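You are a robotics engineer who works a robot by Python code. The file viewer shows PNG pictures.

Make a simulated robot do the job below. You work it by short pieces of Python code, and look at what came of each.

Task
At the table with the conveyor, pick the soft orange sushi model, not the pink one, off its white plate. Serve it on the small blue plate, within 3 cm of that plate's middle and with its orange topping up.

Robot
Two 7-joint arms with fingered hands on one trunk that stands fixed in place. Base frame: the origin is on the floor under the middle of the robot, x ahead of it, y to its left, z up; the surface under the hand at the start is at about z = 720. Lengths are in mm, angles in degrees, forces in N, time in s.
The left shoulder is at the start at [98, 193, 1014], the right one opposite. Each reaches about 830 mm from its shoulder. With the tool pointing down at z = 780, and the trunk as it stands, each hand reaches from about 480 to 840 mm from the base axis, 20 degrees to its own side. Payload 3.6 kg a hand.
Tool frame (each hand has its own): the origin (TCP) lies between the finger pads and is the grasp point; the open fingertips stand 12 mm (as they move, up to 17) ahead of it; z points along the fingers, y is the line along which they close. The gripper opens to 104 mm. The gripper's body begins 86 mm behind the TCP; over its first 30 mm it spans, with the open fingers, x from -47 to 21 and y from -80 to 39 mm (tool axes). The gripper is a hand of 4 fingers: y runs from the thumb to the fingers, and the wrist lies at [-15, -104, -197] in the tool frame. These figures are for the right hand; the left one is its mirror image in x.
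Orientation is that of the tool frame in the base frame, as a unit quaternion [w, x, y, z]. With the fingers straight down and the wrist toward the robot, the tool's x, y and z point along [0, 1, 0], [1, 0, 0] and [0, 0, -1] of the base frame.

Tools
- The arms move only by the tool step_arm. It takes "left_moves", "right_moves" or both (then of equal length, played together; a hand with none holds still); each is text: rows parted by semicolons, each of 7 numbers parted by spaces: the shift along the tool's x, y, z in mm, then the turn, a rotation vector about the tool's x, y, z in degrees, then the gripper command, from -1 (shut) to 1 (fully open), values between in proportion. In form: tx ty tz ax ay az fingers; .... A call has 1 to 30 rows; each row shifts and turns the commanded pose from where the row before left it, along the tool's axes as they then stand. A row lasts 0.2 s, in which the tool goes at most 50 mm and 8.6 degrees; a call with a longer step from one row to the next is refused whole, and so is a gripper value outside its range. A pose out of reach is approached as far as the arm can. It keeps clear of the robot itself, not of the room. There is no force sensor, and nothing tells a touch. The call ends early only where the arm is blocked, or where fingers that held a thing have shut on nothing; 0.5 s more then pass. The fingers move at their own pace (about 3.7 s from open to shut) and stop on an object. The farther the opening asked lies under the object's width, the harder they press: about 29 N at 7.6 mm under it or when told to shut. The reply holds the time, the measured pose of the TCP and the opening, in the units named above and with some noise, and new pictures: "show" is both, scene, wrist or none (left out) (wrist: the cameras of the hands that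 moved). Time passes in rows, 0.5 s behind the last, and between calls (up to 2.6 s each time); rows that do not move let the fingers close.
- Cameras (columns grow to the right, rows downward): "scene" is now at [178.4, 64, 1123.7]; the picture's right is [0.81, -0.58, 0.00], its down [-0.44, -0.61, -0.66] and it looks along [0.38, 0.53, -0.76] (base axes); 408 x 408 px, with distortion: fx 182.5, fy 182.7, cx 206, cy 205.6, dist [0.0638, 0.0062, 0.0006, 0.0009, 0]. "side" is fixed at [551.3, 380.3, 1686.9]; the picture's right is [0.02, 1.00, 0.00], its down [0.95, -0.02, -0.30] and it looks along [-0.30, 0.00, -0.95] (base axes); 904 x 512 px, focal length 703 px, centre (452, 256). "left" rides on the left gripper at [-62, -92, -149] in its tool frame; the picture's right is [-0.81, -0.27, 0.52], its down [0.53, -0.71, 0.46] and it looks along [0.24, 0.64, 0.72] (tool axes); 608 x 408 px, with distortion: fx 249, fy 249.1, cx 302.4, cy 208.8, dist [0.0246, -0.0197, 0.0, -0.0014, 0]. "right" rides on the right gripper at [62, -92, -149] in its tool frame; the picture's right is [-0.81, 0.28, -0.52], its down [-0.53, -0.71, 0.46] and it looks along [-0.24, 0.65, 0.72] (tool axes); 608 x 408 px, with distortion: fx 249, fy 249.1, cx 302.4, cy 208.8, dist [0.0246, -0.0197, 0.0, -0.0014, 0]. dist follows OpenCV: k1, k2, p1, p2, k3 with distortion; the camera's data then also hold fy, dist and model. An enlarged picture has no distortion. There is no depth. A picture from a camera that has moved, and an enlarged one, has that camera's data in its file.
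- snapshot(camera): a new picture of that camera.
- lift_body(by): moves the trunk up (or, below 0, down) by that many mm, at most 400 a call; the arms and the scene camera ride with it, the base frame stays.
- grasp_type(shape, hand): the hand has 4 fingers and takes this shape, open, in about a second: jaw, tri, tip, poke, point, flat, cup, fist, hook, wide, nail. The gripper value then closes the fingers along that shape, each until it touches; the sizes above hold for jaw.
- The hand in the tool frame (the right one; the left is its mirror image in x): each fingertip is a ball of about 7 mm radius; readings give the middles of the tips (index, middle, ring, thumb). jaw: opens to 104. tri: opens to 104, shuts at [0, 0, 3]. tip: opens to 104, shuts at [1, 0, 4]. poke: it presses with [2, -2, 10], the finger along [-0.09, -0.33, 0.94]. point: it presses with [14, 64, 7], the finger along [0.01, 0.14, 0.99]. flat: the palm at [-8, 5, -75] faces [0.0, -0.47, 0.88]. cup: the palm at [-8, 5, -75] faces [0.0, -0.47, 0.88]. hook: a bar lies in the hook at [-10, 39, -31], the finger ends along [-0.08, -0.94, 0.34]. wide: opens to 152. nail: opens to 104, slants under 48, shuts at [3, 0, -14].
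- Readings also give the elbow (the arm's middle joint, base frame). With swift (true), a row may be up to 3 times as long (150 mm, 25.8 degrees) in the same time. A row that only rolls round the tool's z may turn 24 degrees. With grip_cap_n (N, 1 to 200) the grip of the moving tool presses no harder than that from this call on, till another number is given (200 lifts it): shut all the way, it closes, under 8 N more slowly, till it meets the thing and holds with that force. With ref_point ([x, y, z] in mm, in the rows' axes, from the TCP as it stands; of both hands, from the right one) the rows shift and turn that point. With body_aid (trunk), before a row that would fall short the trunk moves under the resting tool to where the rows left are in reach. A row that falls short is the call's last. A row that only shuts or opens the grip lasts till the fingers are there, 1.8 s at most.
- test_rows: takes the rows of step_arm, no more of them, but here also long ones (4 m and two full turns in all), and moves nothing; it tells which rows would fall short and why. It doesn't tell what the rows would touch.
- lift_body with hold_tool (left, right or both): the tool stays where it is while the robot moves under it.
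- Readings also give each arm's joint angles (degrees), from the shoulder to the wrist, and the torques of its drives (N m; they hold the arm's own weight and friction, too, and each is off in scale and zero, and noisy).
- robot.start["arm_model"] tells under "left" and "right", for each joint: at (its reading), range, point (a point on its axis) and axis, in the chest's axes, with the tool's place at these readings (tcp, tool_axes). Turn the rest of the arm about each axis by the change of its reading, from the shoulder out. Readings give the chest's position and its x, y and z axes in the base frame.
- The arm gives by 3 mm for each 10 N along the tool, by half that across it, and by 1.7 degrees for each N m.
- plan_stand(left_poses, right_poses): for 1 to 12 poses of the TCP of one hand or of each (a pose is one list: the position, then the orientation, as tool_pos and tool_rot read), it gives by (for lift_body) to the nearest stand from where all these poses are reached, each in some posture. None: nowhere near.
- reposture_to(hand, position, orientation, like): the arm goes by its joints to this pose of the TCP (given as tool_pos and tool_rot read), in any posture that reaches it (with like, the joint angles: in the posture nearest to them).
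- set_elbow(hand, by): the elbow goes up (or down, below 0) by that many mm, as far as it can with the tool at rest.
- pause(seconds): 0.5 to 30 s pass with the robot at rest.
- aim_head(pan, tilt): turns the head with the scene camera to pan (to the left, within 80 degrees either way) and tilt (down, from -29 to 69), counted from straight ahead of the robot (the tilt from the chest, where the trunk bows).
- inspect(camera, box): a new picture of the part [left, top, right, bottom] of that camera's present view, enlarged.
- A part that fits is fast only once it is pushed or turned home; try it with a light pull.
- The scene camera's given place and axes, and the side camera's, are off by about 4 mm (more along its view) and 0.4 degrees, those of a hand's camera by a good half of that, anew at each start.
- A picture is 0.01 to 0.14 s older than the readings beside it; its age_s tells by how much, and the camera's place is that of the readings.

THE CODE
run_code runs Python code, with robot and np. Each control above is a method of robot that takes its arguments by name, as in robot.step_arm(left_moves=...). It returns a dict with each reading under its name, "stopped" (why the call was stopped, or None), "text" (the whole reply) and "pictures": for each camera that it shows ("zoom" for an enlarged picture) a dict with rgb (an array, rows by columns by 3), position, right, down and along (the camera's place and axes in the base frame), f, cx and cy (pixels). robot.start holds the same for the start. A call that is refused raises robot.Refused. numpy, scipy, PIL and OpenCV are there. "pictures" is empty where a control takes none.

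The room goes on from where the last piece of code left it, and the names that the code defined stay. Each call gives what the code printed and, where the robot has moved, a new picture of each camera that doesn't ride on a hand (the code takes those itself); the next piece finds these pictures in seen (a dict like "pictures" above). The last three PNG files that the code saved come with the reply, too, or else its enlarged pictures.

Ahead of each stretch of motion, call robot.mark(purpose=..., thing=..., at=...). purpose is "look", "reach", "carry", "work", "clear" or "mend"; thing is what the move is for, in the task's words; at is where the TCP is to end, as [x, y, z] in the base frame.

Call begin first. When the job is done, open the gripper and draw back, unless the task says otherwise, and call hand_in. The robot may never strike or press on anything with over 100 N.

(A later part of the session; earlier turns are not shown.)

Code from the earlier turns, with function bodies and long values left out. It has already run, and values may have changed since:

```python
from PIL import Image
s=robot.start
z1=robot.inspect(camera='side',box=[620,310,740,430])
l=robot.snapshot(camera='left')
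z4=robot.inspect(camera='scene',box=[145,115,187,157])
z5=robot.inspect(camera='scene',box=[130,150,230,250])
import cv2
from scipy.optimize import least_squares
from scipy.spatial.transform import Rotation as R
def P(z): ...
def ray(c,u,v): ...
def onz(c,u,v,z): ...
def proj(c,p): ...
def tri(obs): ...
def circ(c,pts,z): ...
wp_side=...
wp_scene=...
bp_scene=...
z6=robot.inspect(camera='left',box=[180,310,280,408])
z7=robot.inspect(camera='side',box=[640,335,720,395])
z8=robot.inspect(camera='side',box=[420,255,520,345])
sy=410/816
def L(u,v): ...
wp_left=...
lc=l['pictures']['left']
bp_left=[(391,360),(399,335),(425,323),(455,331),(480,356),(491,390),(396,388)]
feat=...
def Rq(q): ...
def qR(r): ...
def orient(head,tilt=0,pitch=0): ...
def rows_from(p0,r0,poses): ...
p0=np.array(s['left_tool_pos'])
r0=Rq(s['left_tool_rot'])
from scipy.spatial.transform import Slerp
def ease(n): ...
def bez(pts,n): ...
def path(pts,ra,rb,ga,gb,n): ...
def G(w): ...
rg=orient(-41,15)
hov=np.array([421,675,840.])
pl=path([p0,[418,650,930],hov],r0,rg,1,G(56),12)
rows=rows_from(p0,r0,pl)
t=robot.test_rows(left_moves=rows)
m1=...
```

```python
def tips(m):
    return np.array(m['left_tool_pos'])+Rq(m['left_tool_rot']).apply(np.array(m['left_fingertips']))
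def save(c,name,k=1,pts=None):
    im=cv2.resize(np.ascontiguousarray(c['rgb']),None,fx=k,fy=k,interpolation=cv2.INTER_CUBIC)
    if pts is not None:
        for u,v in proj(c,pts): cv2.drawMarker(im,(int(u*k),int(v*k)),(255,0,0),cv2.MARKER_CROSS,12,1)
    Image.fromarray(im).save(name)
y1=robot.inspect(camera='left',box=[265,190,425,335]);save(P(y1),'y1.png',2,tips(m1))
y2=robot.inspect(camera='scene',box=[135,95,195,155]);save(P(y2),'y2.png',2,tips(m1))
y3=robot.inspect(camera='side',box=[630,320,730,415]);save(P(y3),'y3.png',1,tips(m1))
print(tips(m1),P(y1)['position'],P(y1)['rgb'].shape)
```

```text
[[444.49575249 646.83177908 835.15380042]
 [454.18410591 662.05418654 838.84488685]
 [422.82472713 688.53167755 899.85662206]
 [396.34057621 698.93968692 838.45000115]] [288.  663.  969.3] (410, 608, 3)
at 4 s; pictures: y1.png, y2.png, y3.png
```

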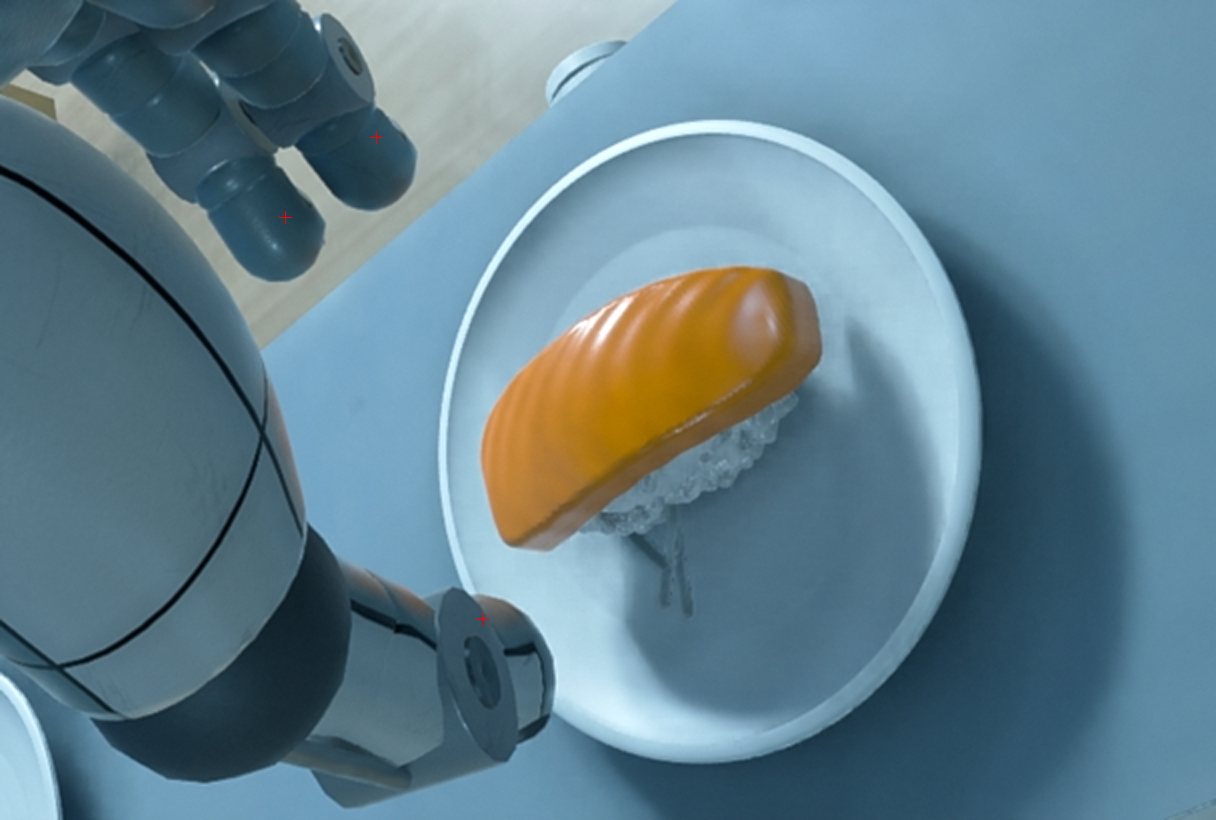

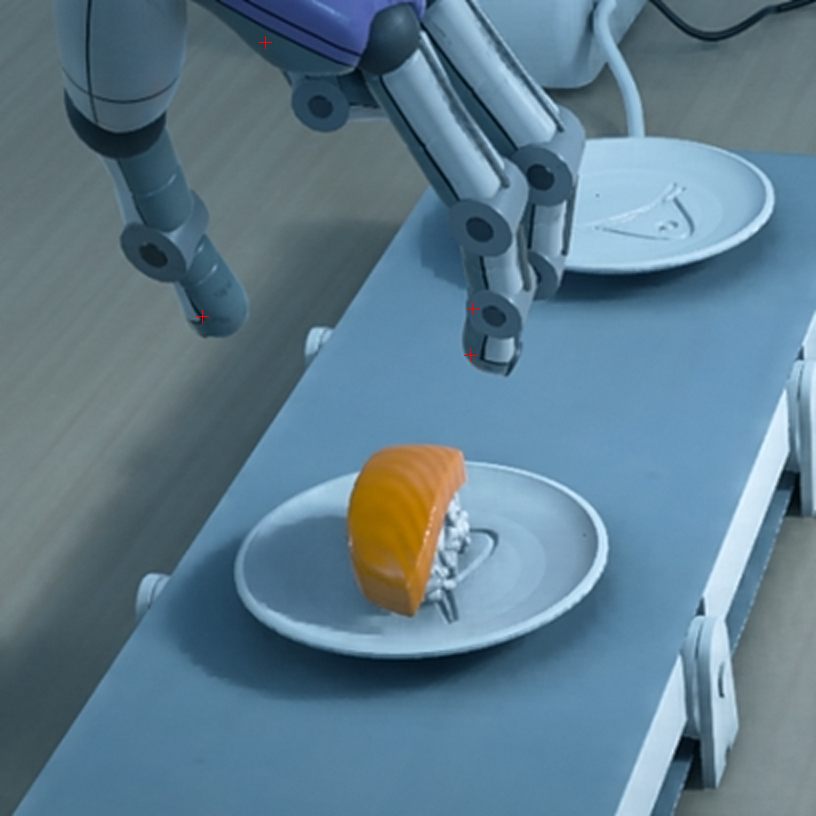

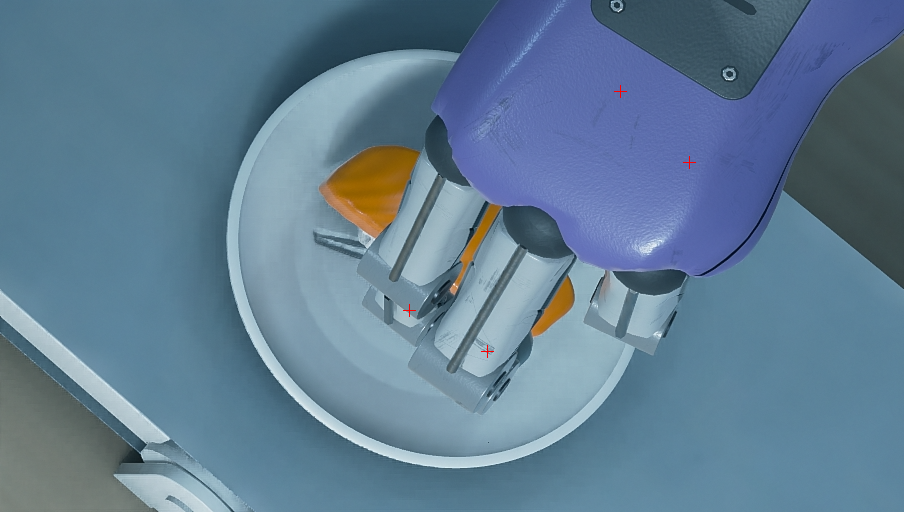

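```python
y4=robot.inspect(camera='side',box=[420,255,520,345]);save(P(y4),'y4.png')
im=P(y4)['rgb'].astype(int);mk=((im[...,2]-im[...,0])>55).astype(np.uint8)
cs,_=cv2.findContours(mk,cv2.RETR_EXTERNAL,cv2.CHAIN_APPROX_NONE);cn=max(cs,key=cv2.contourArea)[:,0]
bp_side2=[tuple(p+0.5) for p in cn[::len(cn)//12]]
def H(u,v): return (u/2,v/2)
wp_l2=[H(*p) for p in [(720,120),(830,150),(925,245),(975,370),(980,480),(935,620),(840,720),(700,763),(600,740),(450,550),(438,450),(470,310),(540,198),(630,138)]]
l1=m1['pictures']['left']
bp_l2=[H(*p) for p in [(1030,2),(1011,45),(1022,85),(1075,106),(1150,98),(1210,81)]]
def adj(c,d):
    c=dict(c);M=np.stack([c['right'],c['down'],c['along']],1)
    c['position']=np.array(c['position'])+M@d[:3]
    M=M@R.from_rotvec(np.radians(d[3:])).as_matrix()
    c['right'],c['down'],c['along']=M.T;return c
CI={'side':0,'scene':1,'left':2}
rims=[(0,'side',P(z1),wp_side),(0,'scene',P(z4),wp_scene),(0,'left',P(z6),wp_left),(0,'left',P(y1),wp_l2),
      (1,'side',P(y4),bp_side2),(1,'scene',P(z5),bp_scene),(1,'left',lc,bp_left),(1,'left',l1,bp_l2)]
T=tips(m1);T0=tips(s)
known=[('left',P(y1),T[0],H(370,162)),('left',P(y1),T[1],H(277,233)),('scene',P(y2),T[3],H(218,308)),('scene',P(y2),T[0],H(490,348)),('scene',P(z4),T0[3],H(503,120))]
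fk=list(feat)
def res(x):
    D=x[:18].reshape(3,6);C=x[18:26].reshape(2,4);F=x[26:].reshape(-1,3);r=[]
    r+=list(D[0]/[3,3,6,.3,.3,.3])+list(D[1]/[3,3,6,.3,.3,.3])+list(D[2]/[2,2,3,.2,.2,.2])
    for i,n,c,pts in rims:
        c=adj(c,D[CI[n]])
        for u,v in pts: r.append((np.linalg.norm(onz(c,u,v,C[i,2])[:2]-C[i,:2])-C[i,3])/1.0)
    def pr(n,c,p,uv,sg):
        c=adj(c,D[CI[n]]);return list((proj(c,p)[0]-uv)/c['f']*((p-c['position'])@c['along'])/sg)
    for n,c,p,uv in known: r+=pr(n,c,p,uv,1.0)
    for k,p in zip(fk,F):
        for n,(c,u,v) in zip(('side','scene','left'),feat[k]): r+=pr(n,c,p,(u,v),1.2)
    return np.array(r)
x0=np.r_[np.zeros(18),423,673,772,50,318,409,730,50,np.array([tri(feat[k])[0] for k in fk]).ravel()]
o=least_squares(res,x0);x=o.x;sd=np.sqrt(np.diag(np.linalg.inv(o.jac.T@o.jac)))
np.set_printoptions(suppress=True,precision=2)
D=x[:18].reshape(3,6);print(D,'\n',x[18:26].reshape(2,4),sd[18:26],np.sqrt((o.fun**2).mean()),np.abs(o.fun).max())
for k,p in zip(fk,x[26:].reshape(-1,3)):print(k,p)
cS=adj(P(z7),D[0]);cL=adj(P(y1),D[2]);cL0=adj(P(z6),D[2]);cC=adj(P(z4),D[1])
print('tail tip',tri([(cS,590,210),(cL,*H(688,615))]),tri([(cS,598,241),(cL,*H(665,604))]))
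print('near right bottom',tri([(cS,242,171),(cL,*H(805,282)),(cC,199.5,250)]))
print('far left top',tri([(cS,646,345),(cL,*H(507,544))]))
# visual hull of the topping
def omask(c):
    im=c['rgb'].astype(int);return (im[...,0]-im[...,2])>15
e1=np.array([np.cos(np.radians(49)),np.sin(np.radians(49)),0]);e2=np.array([e1[1],-e1[0],0])
A,B,Z=np.meshgrid(np.arange(-45,45,.7),np.arange(-30,30,.7),np.arange(755,810,.7),indexing='ij')
pts=np.array([421,675,0])+A.reshape(-1,1)*e1+B.reshape(-1,1)*e2+Z.reshape(-1,1)*[0,0,1]
ok=np.ones(len(pts),bool)
for c in (cS,cL,cL0,cC):
    mk=cv2.morphologyEx(omask(c).astype(np.uint8),cv2.MORPH_CLOSE,np.ones((15,15)));uv=proj(c,pts).astype(int)
    uv[:,0]=uv[:,0].clip(0,mk.shape[1]-1);uv[:,1]=uv[:,1].clip(0,mk.shape[0]-1);ok&=mk[uv[:,1],uv[:,0]]>0
a_,b_,z_=A.ravel()[ok],B.ravel()[ok],Z.ravel()[ok]
print(a_.min(),a_.max(),pts[ok].mean(0))
for a0 in range(-30,31,5):
    k=np.abs(a_-a0)<1
    if k.any():print(a0,b_[k].min().round(1),b_[k].max().round(1),z_[k].min().round(1),z_[k].max().round(1))
```

```text
[[-2.11  0.71 -5.95 -0.05 -0.13  0.26]
 [-2.57 -1.25 -6.02 -0.49 -0.05 -0.13]
 [ 1.17 -3.28 -0.    0.11 -0.32  0.46]] 
 [[427.12 670.69 773.37  50.91]
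 [319.56 406.76 730.72  50.54]] [0.71 0.69 0.75 0.19 0.93 0.95 1.02 0.21] 0.6299253751017926 2.2886537125742947
near right bottom corner [410.34 644.36 773.05]
near right top corner [410.44 643.32 782.84]
far right bottom [449.25 685.51 780.37]
far right top [449.54 686.48 788.76]
plate fin tip [420.91 643.37 768.1 ]
plate loop [452.48 678.03 767.88]
tail tip (array([416.93, 698.44, 768.88]), [0.2, 0.2]) (array([421.66, 698.81, 768.78]), [0.1, 0.1])
near right bottom (array([410.39, 643.82, 773.36]), [0.3, 0.3, 0.1])
far left top (array([440.1 , 697.56, 787.99]), [0.0, 0.0])
-30.999999999999943 31.30000000000031 [423.6  668.39 787.22]
-30 4.3 14.1 773.2 806.8
-25 -3.4 16.9 770.4 809.6
-20 -5.5 17.6 766.9 809.6
-15 -6.2 18.3 764.1 809.6
-10 -6.9 19.0 762.0 809.6
-5 -6.9 19.0 762.0 807.5
0 -6.2 19.0 762.0 804.7
5 -6.2 19.7 762.7 802.6
10 -6.2 19.7 764.1 799.8
15 -6.2 18.3 765.5 797.0
20 -4.1 16.9 766.9 794.9
25 -3.4 15.5 766.2 792.1
30 -0.6 9.9 766.9 789.3
at 4 s; pictures: y4.png
```

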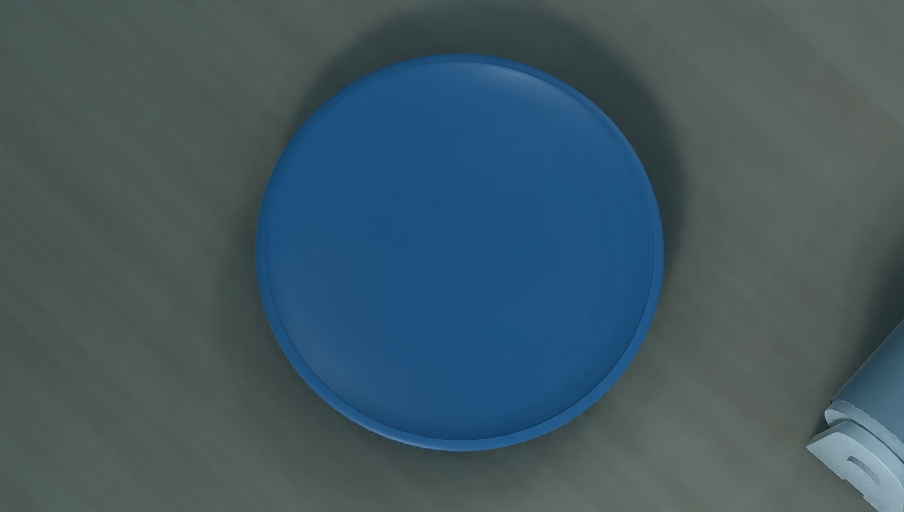

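```python
gp=np.array([425.7,671.0,785.])
pm=np.array(m1['left_tool_pos'])
pl=path([pm,[gp[0],gp[1],825],gp],rg,rg,G(56),G(46),6)
rows=rows_from(pm,rg,pl)
t=robot.test_rows(left_moves=rows);print(t['text'])
def brief(m): 
    for k in ('stopped','clock','left_tool_pos','left_tool_rot','left_grip_width','left_fingertips','left_joint angles','left_joint torques'):print(k,m[k])
if 'every row' in t['text']:
    robot.mark(purpose='reach',thing='orange sushi model',at=gp.tolist())
    m2=robot.step_arm(left_moves=rows);brief(m2);print(tips(m2))
    y1b=robot.inspect(camera='left',box=[220,180,380,340]);save(P(y1b),'y1.png',2)
    y2b=robot.inspect(camera='scene',box=[140,105,190,155]);save(P(y2b),'y2.png',2)
```

```text
every row is in reach
left fingertips at the last pose, as now bent (base frame): [[448.0, 640.0, 778.0], [457.0, 654.0, 783.0], [427.0, 682.0, 844.0], [400.0, 692.0, 781.0]]
stopped None
clock 5.3
left_tool_pos [425.5, 669.0, 784.3]
left_tool_rot [-0.056, 0.901, 0.414, 0.119]
left_grip_width 45.4
left_fingertips [[-9.1, 30.7, 3.8], [9.2, 29.8, 4.8], [25.0, -7.5, -54.4], [0.4, -29.9, 2.7]]
left_joint angles [33.4, 79.6, 17.9, 52.1, 108.5, -76.3, -89.4]
left_joint torques [5.36, 15.13, 4.84, 0.57, 0.46, 0.09, 0.0]
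[[443.71 643.1  778.19]
 [454.71 657.29 781.99]
 [426.4  681.35 843.35]
 [403.51 689.3  781.87]]
at 5 s; pictures: scene, side, y1.png, y2.png
```

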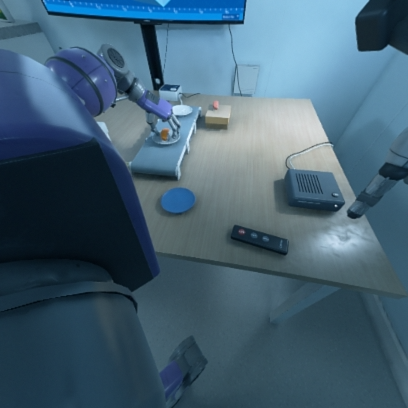

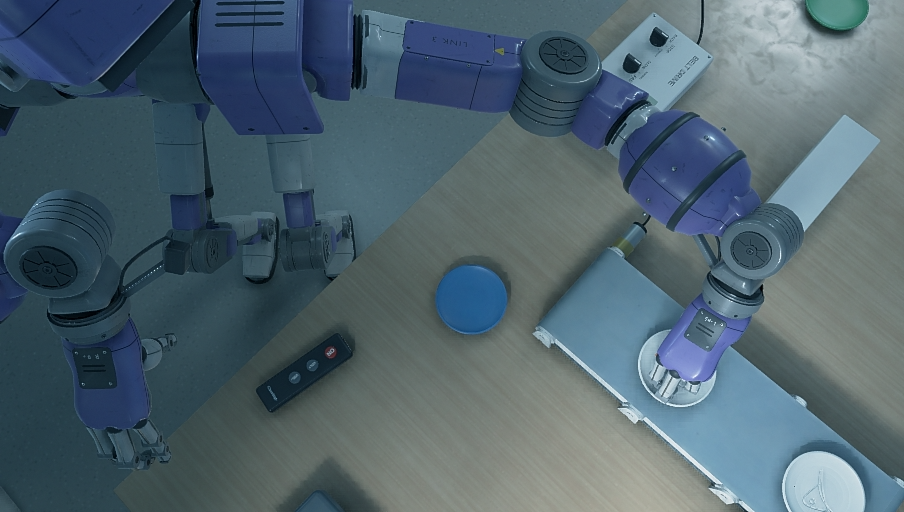

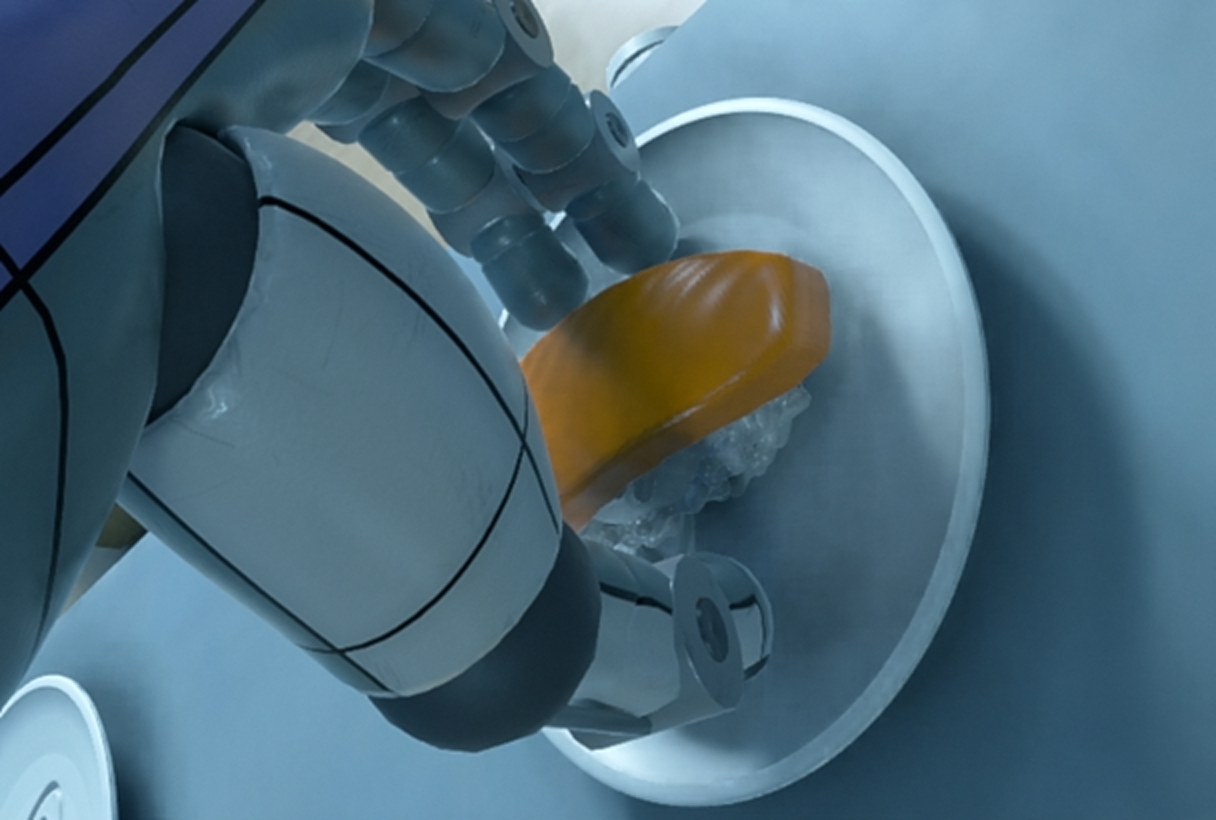

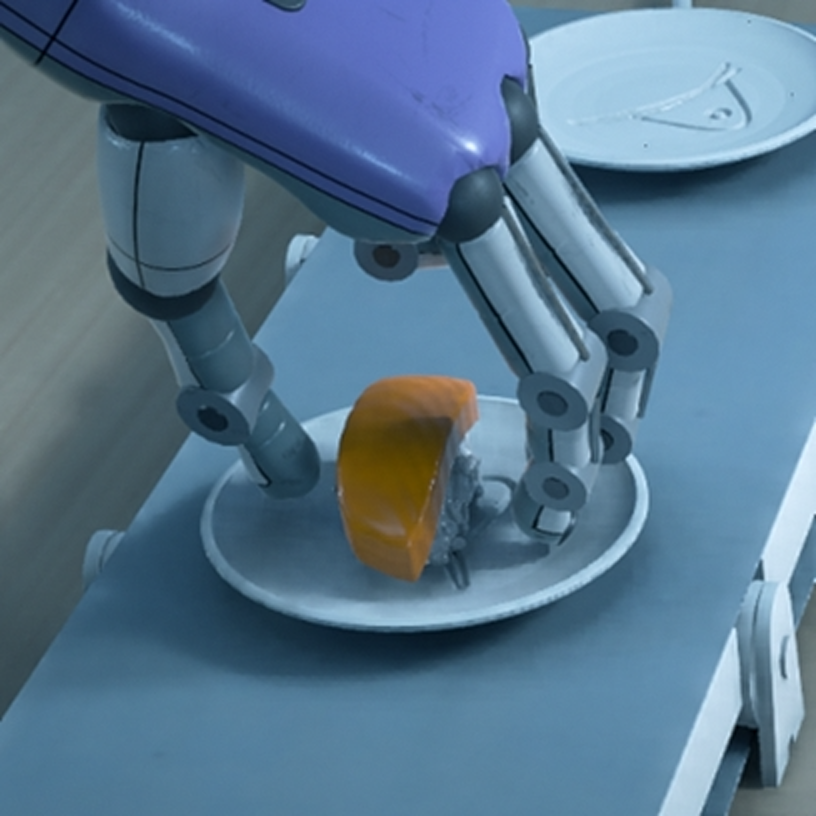

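```python
m3=robot.step_arm(left_moves='0 0 0 0 0 0 -1',grip_cap_n=4);brief(m3);print(tips(m3));print(m3['text'][-300:])
y1c=robot.inspect(camera='left',box=[220,180,380,340]);save(P(y1c),'y1.png',2)
y2c=robot.inspect(camera='scene',box=[140,105,190,155]);save(P(y2c),'y2.png',2)
```

```text
stopped None
clock 7.8
left_tool_pos [425.1, 669.1, 783.9]
left_tool_rot [-0.057, 0.901, 0.414, 0.119]
left_grip_width 10.5
left_fingertips [[-9.9, 8.4, 4.2], [9.4, 10.0, 4.8], [25.3, -6.7, -60.3], [0.6, -21.9, 3.3]]
left_joint angles [33.3, 79.6, 17.9, 52.1, 108.5, -76.3, -89.3]
left_joint torques [4.75, 15.77, 5.03, 0.91, 0.52, 0.06, 0.11]
[[425.95 657.23 777.22]
 [439.41 670.44 781.68]
 [425.85 679.85 848.74]
 [409.4  684.46 780.96]]
1]
right_elbow: [392.9, -221.1, 1115.4]
left joints allow a turn about the tool's z of: [0.0, -230.0]
trunk travel left (down, up): [-241.0, 295.0]
chest position: [81.5, -0.7, 1024.7]
chest axes: [[0.7967, 0.0001, -0.6043], [0.0, 1.0, 0.0001], [0.6043, -0.0001, 0.7967]]
head pan, tilt: [54.3, 49.1]
at 8 s; pictures: scene, side, y1.png, y2.png
```

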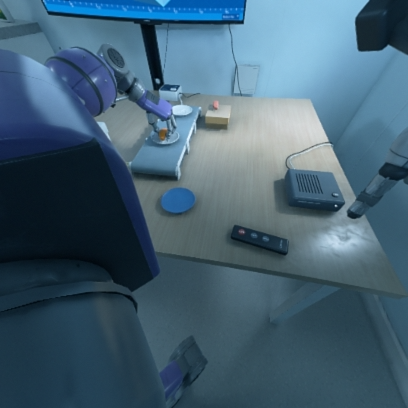

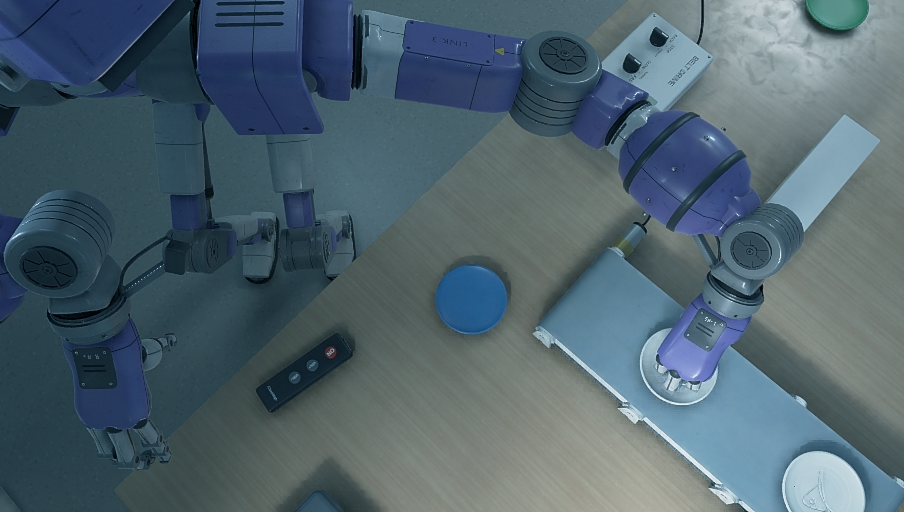

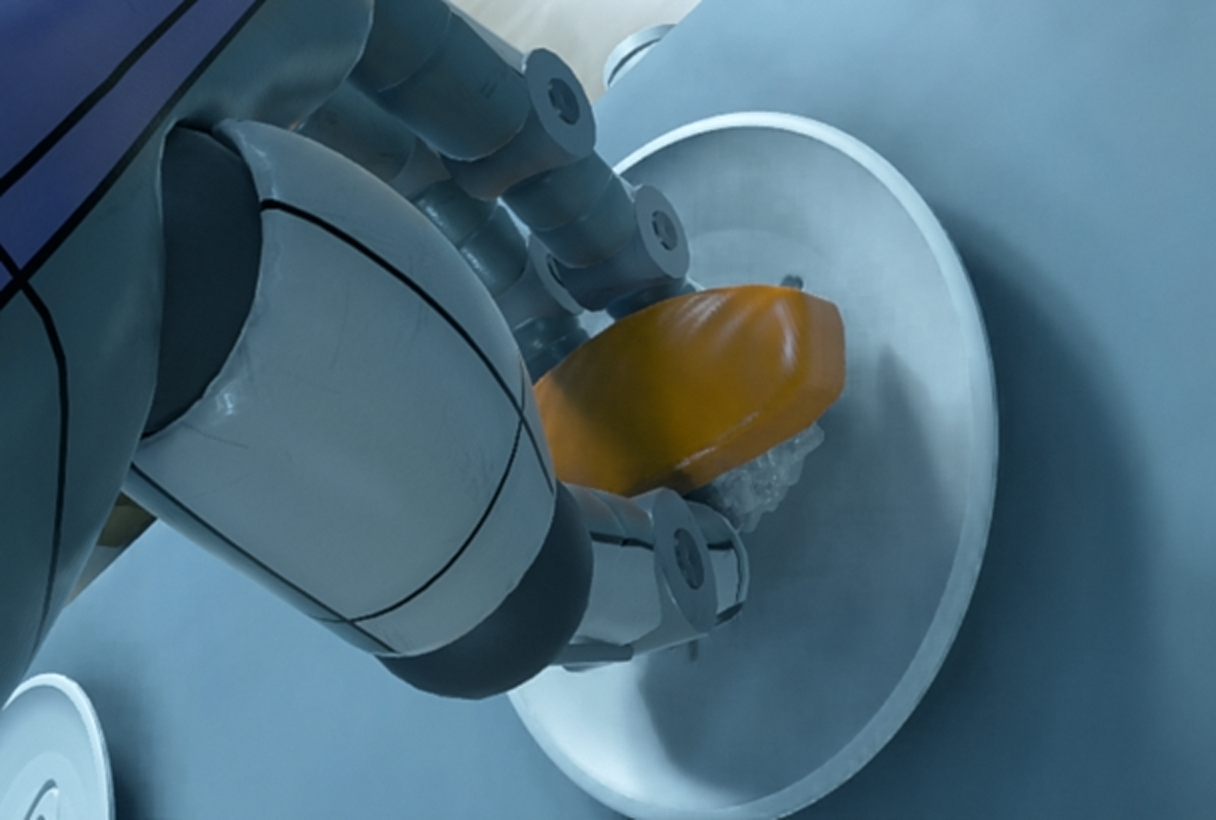

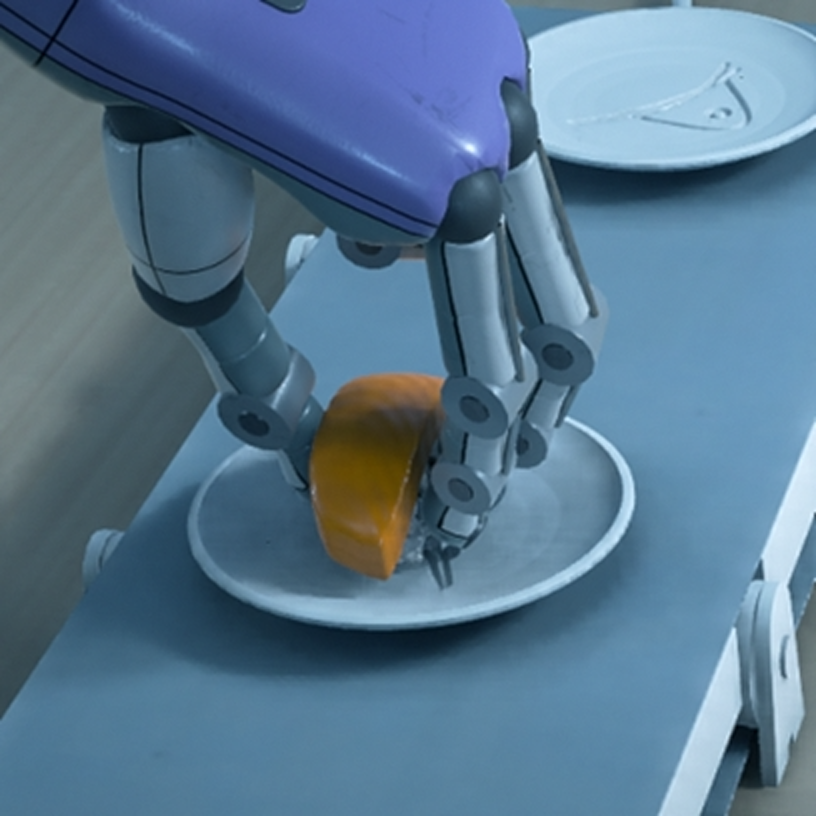

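```python
pm=np.array(m3['left_tool_pos'])
robot.mark(purpose='carry',thing='orange sushi model',at=[324,403,741])
pl=[(pm+[0,0,dz],rg,-1) for dz in (4,12,24,36,45)]
m4=robot.step_arm(left_moves=rows_from(pm,rg,pl));brief(m4);print(tips(m4))
y1d=robot.inspect(camera='left',box=[220,180,380,340]);save(P(y1d),'y1.png',2)
y2d=robot.inspect(camera='scene',box=[140,100,190,150]);save(P(y2d),'y2.png',2)
y3d=robot.inspect(camera='scene',box=[153,177,203,227]);
im=P(y3d)['rgb'].astype(float);Image.fromarray(cv2.resize(np.clip((im/255)**0.7*300,0,255).astype(np.uint8),None,fx=2,fy=2)).save('y3.png')
```

```text
stopped None
clock 9.2
left_tool_pos [424.6, 670.2, 830.5]
left_tool_rot [-0.056, 0.901, 0.414, 0.119]
left_grip_width 9.9
left_fingertips [[-9.9, 8.4, 4.2], [9.4, 10.0, 4.8], [24.3, -4.7, -62.2], [0.6, -21.9, 3.3]]
left_joint angles [33.1, 82.9, 21.9, 52.7, 108.1, -80.4, -86.1]
left_joint torques [6.09, 16.79, 5.53, 0.51, 0.63, 0.14, 0.02]
[[425.45 658.32 823.84]
 [438.91 671.53 828.29]
 [425.87 678.66 896.89]
 [408.91 685.56 827.52]]
at 9 s; pictures: scene, side, y1.png, y2.png, y3.png
```

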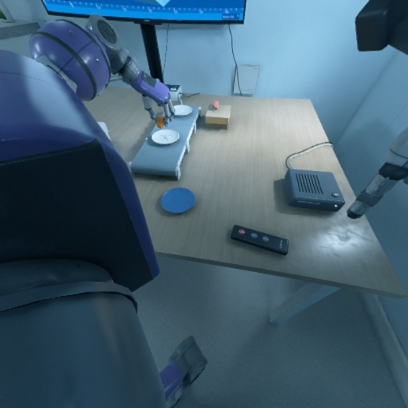

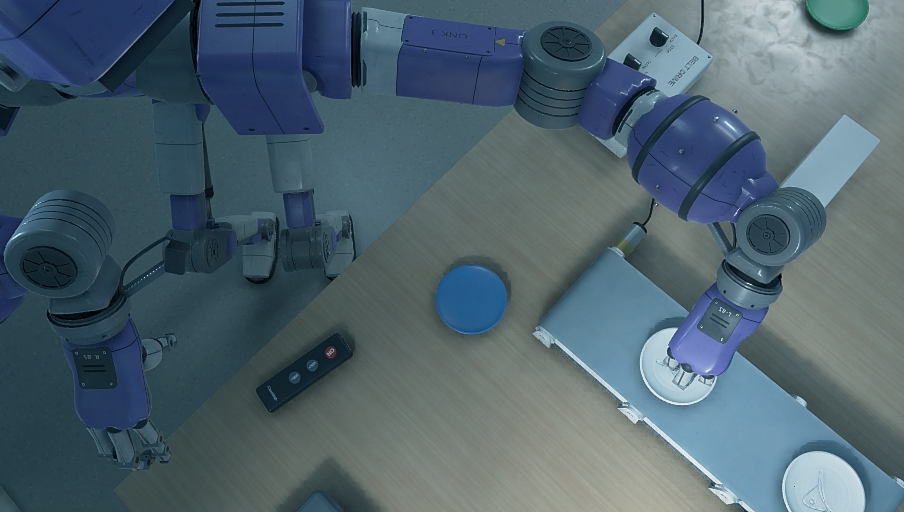

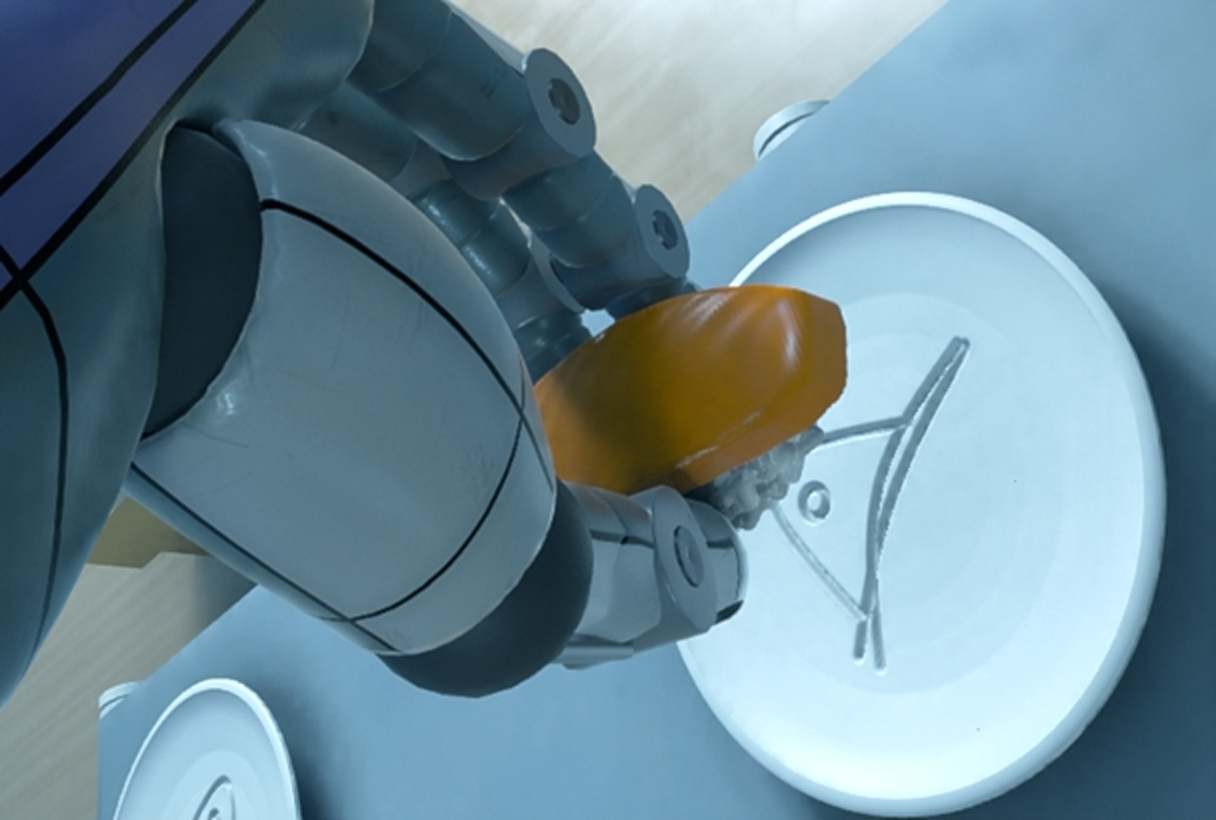

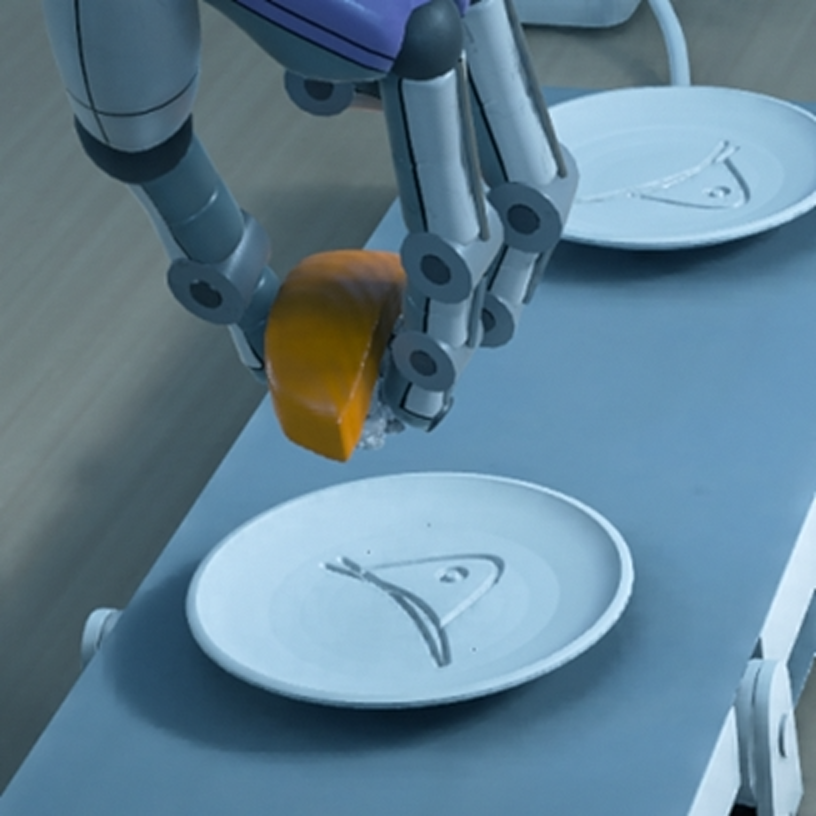

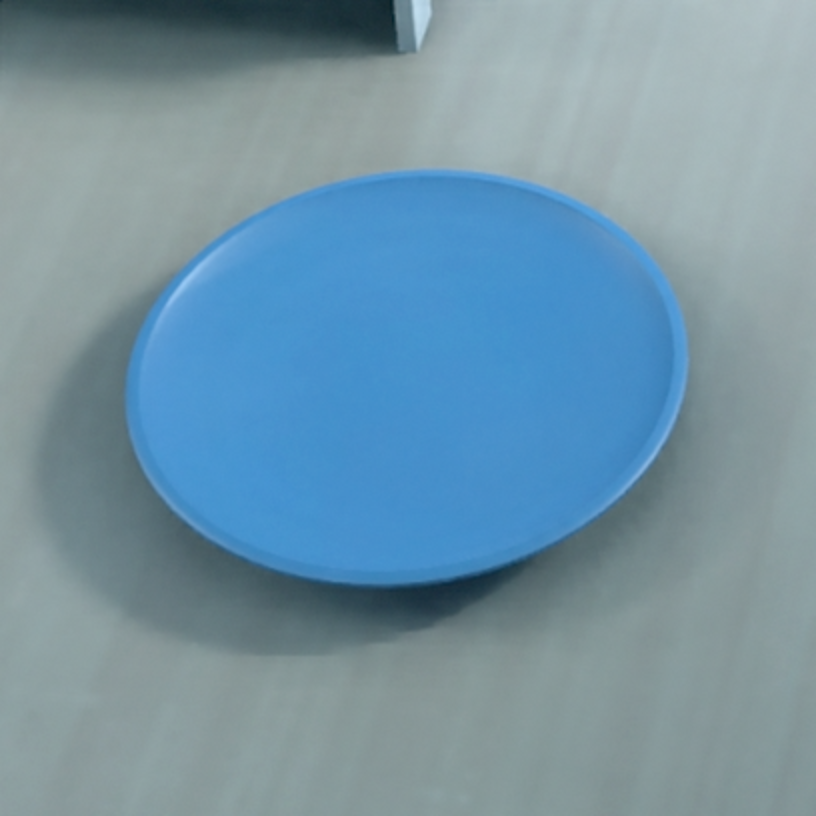

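```python
pm=np.array(m4['left_tool_pos'])
bc=np.array([319.6,406.8,0]);off=rg.apply([1.5,-6.4,0]);off[2]=0
pp=bc-off;print(pp)
pl=path([pm,[400,600,842],pp+[0,0,850],pp+[0,0,756]],rg,rg,-1,-1,14)
rows=rows_from(pm,rg,pl)
t=robot.test_rows(left_moves=rows);print(t['text'])
if 'every row' in t['text']:
    m5=robot.step_arm(left_moves=rows);brief(m5);print(tips(m5),m5['left_elbow'])
    y1e=robot.inspect(camera='left',box=[220,180,400,360]);save(P(y1e),'y1.png',2)
    y2e=robot.inspect(camera='scene',box=[145,160,210,225]);save(P(y2e),'y2.png',2)
```

```text
[323.48 401.51   0.  ]
every row is in reach
left fingertips at the last pose, as now bent (base frame): [[326.0, 388.0, 748.0], [339.0, 401.0, 752.0], [326.0, 410.0, 821.0], [310.0, 416.0, 751.0]]
stopped None
clock 12.3
left_tool_pos [326.1, 399.2, 755.7]
left_tool_rot [-0.053, 0.903, 0.41, 0.118]
left_grip_width 9.9
left_fingertips [[-9.9, 8.4, 4.2], [9.4, 10.0, 4.8], [24.3, -4.7, -62.2], [0.6, -21.9, 3.3]]
left_joint angles [6.7, 33.1, 56.4, 134.7, 76.2, -90.5, -47.7]
left_joint torques [-0.12, 7.05, 4.27, 2.93, 0.35, 0.49, 0.0]
[[326.84 387.27 749.11]
 [340.42 400.38 753.48]
 [327.47 408.01 822.05]
 [310.56 414.69 752.64]] [-14.0, 384.5, 794.0]
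at 12 s; pictures: scene, side, y1.png, y2.png
```

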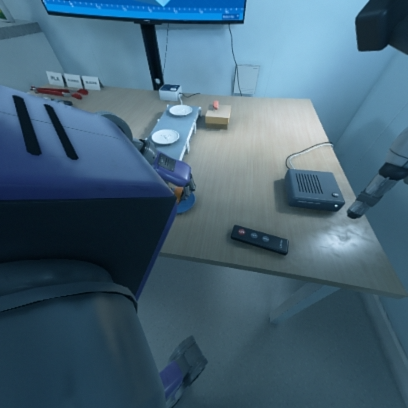

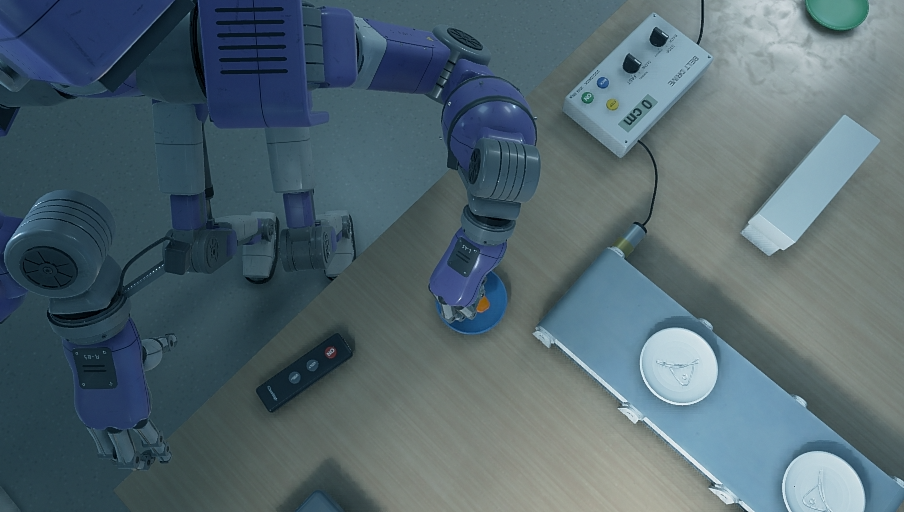

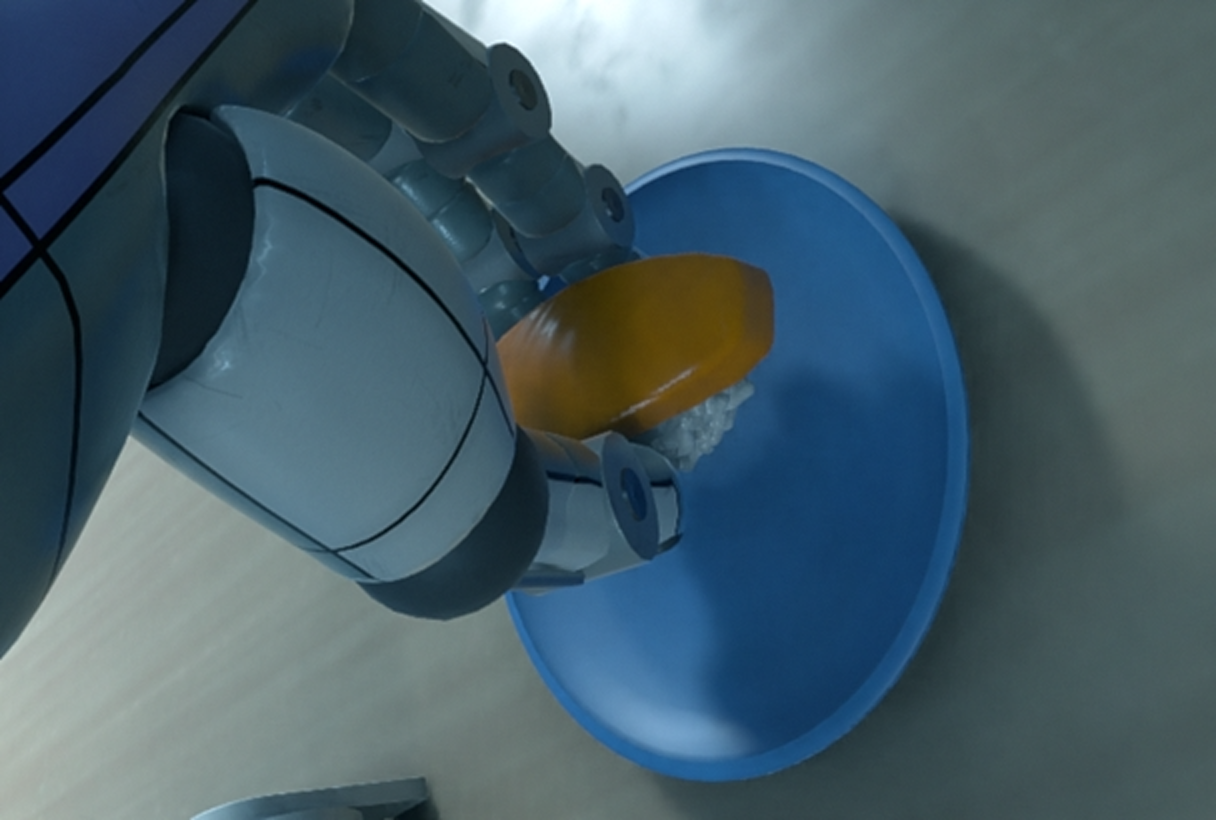

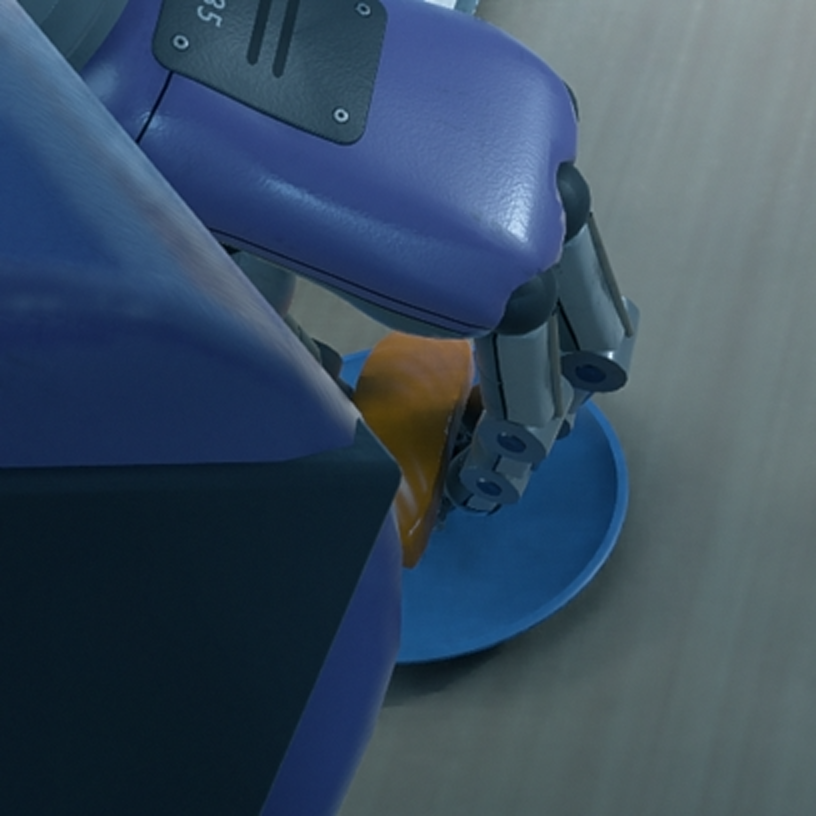

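```python
cE=adj(P(y1e),D[2])
rim=[H(*p) for p in [(630,183),(740,148),(840,175),(925,270),(968,420),(950,575),(890,690),(800,762),(710,781),(600,742),(535,665),(508,600)]]
for z in (726,728,730,732,734):print(z,circ(cE,rim,z),circ(adj(P(y4),D[0]),bp_side2,z))
# rim shadow on table
sh_l=[H(*p) for p in [(920,220),(1000,262),(1060,340),(1100,420),(1122,500)]]
sh_c=[H(*p) for p in [(120,315),(60,385),(36,470),(60,555),(130,615),(220,648),(310,655)]]
sh_s=[(325,78),(365,37),(420,10),(540,5),(610,45),(660,110),(682,190)]
for z in (708,712,716,720,724):
    print(z,circ(adj(P(y3d),D[1]),sh_c,z),circ(adj(P(y4),D[0]),sh_s,z))
# foot of conveyor
f1=robot.inspect(camera='side',box=[515,310,575,360]);save(P(f1),'y3.png')
f2=robot.inspect(camera='side',box=[420,255,520,345]);save(P(f2),'y2.png')
im=P(y1e)['rgb'].astype(float);Image.fromarray(cv2.resize(np.clip((im[...,2]-35)*2.2,0,255).astype(np.uint8),None,fx=2,fy=2)).save('y1.png')
sc=adj(s['pictures']['side'],D[0]);print('edge',onz(sc,120,490,720),onz(sc,625,0,720))
```

```text
726 (array([324.7, 406.4,  52.8]), np.float64(0.2)) (array([318.4, 406.8,  50.6]), np.float64(0.2))
728 (array([323. , 406.2,  52.1]), np.float64(0.2)) (array([318.9, 406.7,  50.5]), np.float64(0.2))
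730 (array([321.3, 405.9,  51.4]), np.float64(0.2)) (array([319.4, 406.6,  50.4]), np.float64(0.2))
732 (array([319.5, 405.6,  50.8]), np.float64(0.2)) (array([319.9, 406.6,  50.3]), np.float64(0.2))
734 (array([317.8, 405.3,  50.1]), np.float64(0.2)) (array([320.3, 406.5,  50.2]), np.float64(0.2))
708 (array([305.2, 421.1,  51.8]), np.float64(0.3)) (array([297.6, 414.1,  49.8]), np.float64(0.6))
712 (array([304. , 417.7,  51.3]), np.float64(0.3)) (array([298.7, 413.9,  49.6]), np.float64(0.6))
716 (array([302.7, 414.3,  50.8]), np.float64(0.3)) (array([299.7, 413.8,  49.3]), np.float64(0.6))
720 (array([301.5, 410.9,  50.3]), np.float64(0.3)) (array([300.7, 413.6,  49.1]), np.float64(0.6))
724 (array([300.2, 407.5,  49.8]), np.float64(0.3)) (array([301.8, 413.5,  48.9]), np.float64(0.6))
edge [565.32 -61.89 720.  ] [-177.93  671.21  720.  ]
at 12 s; pictures: y3.png, y2.png, y1.png
```

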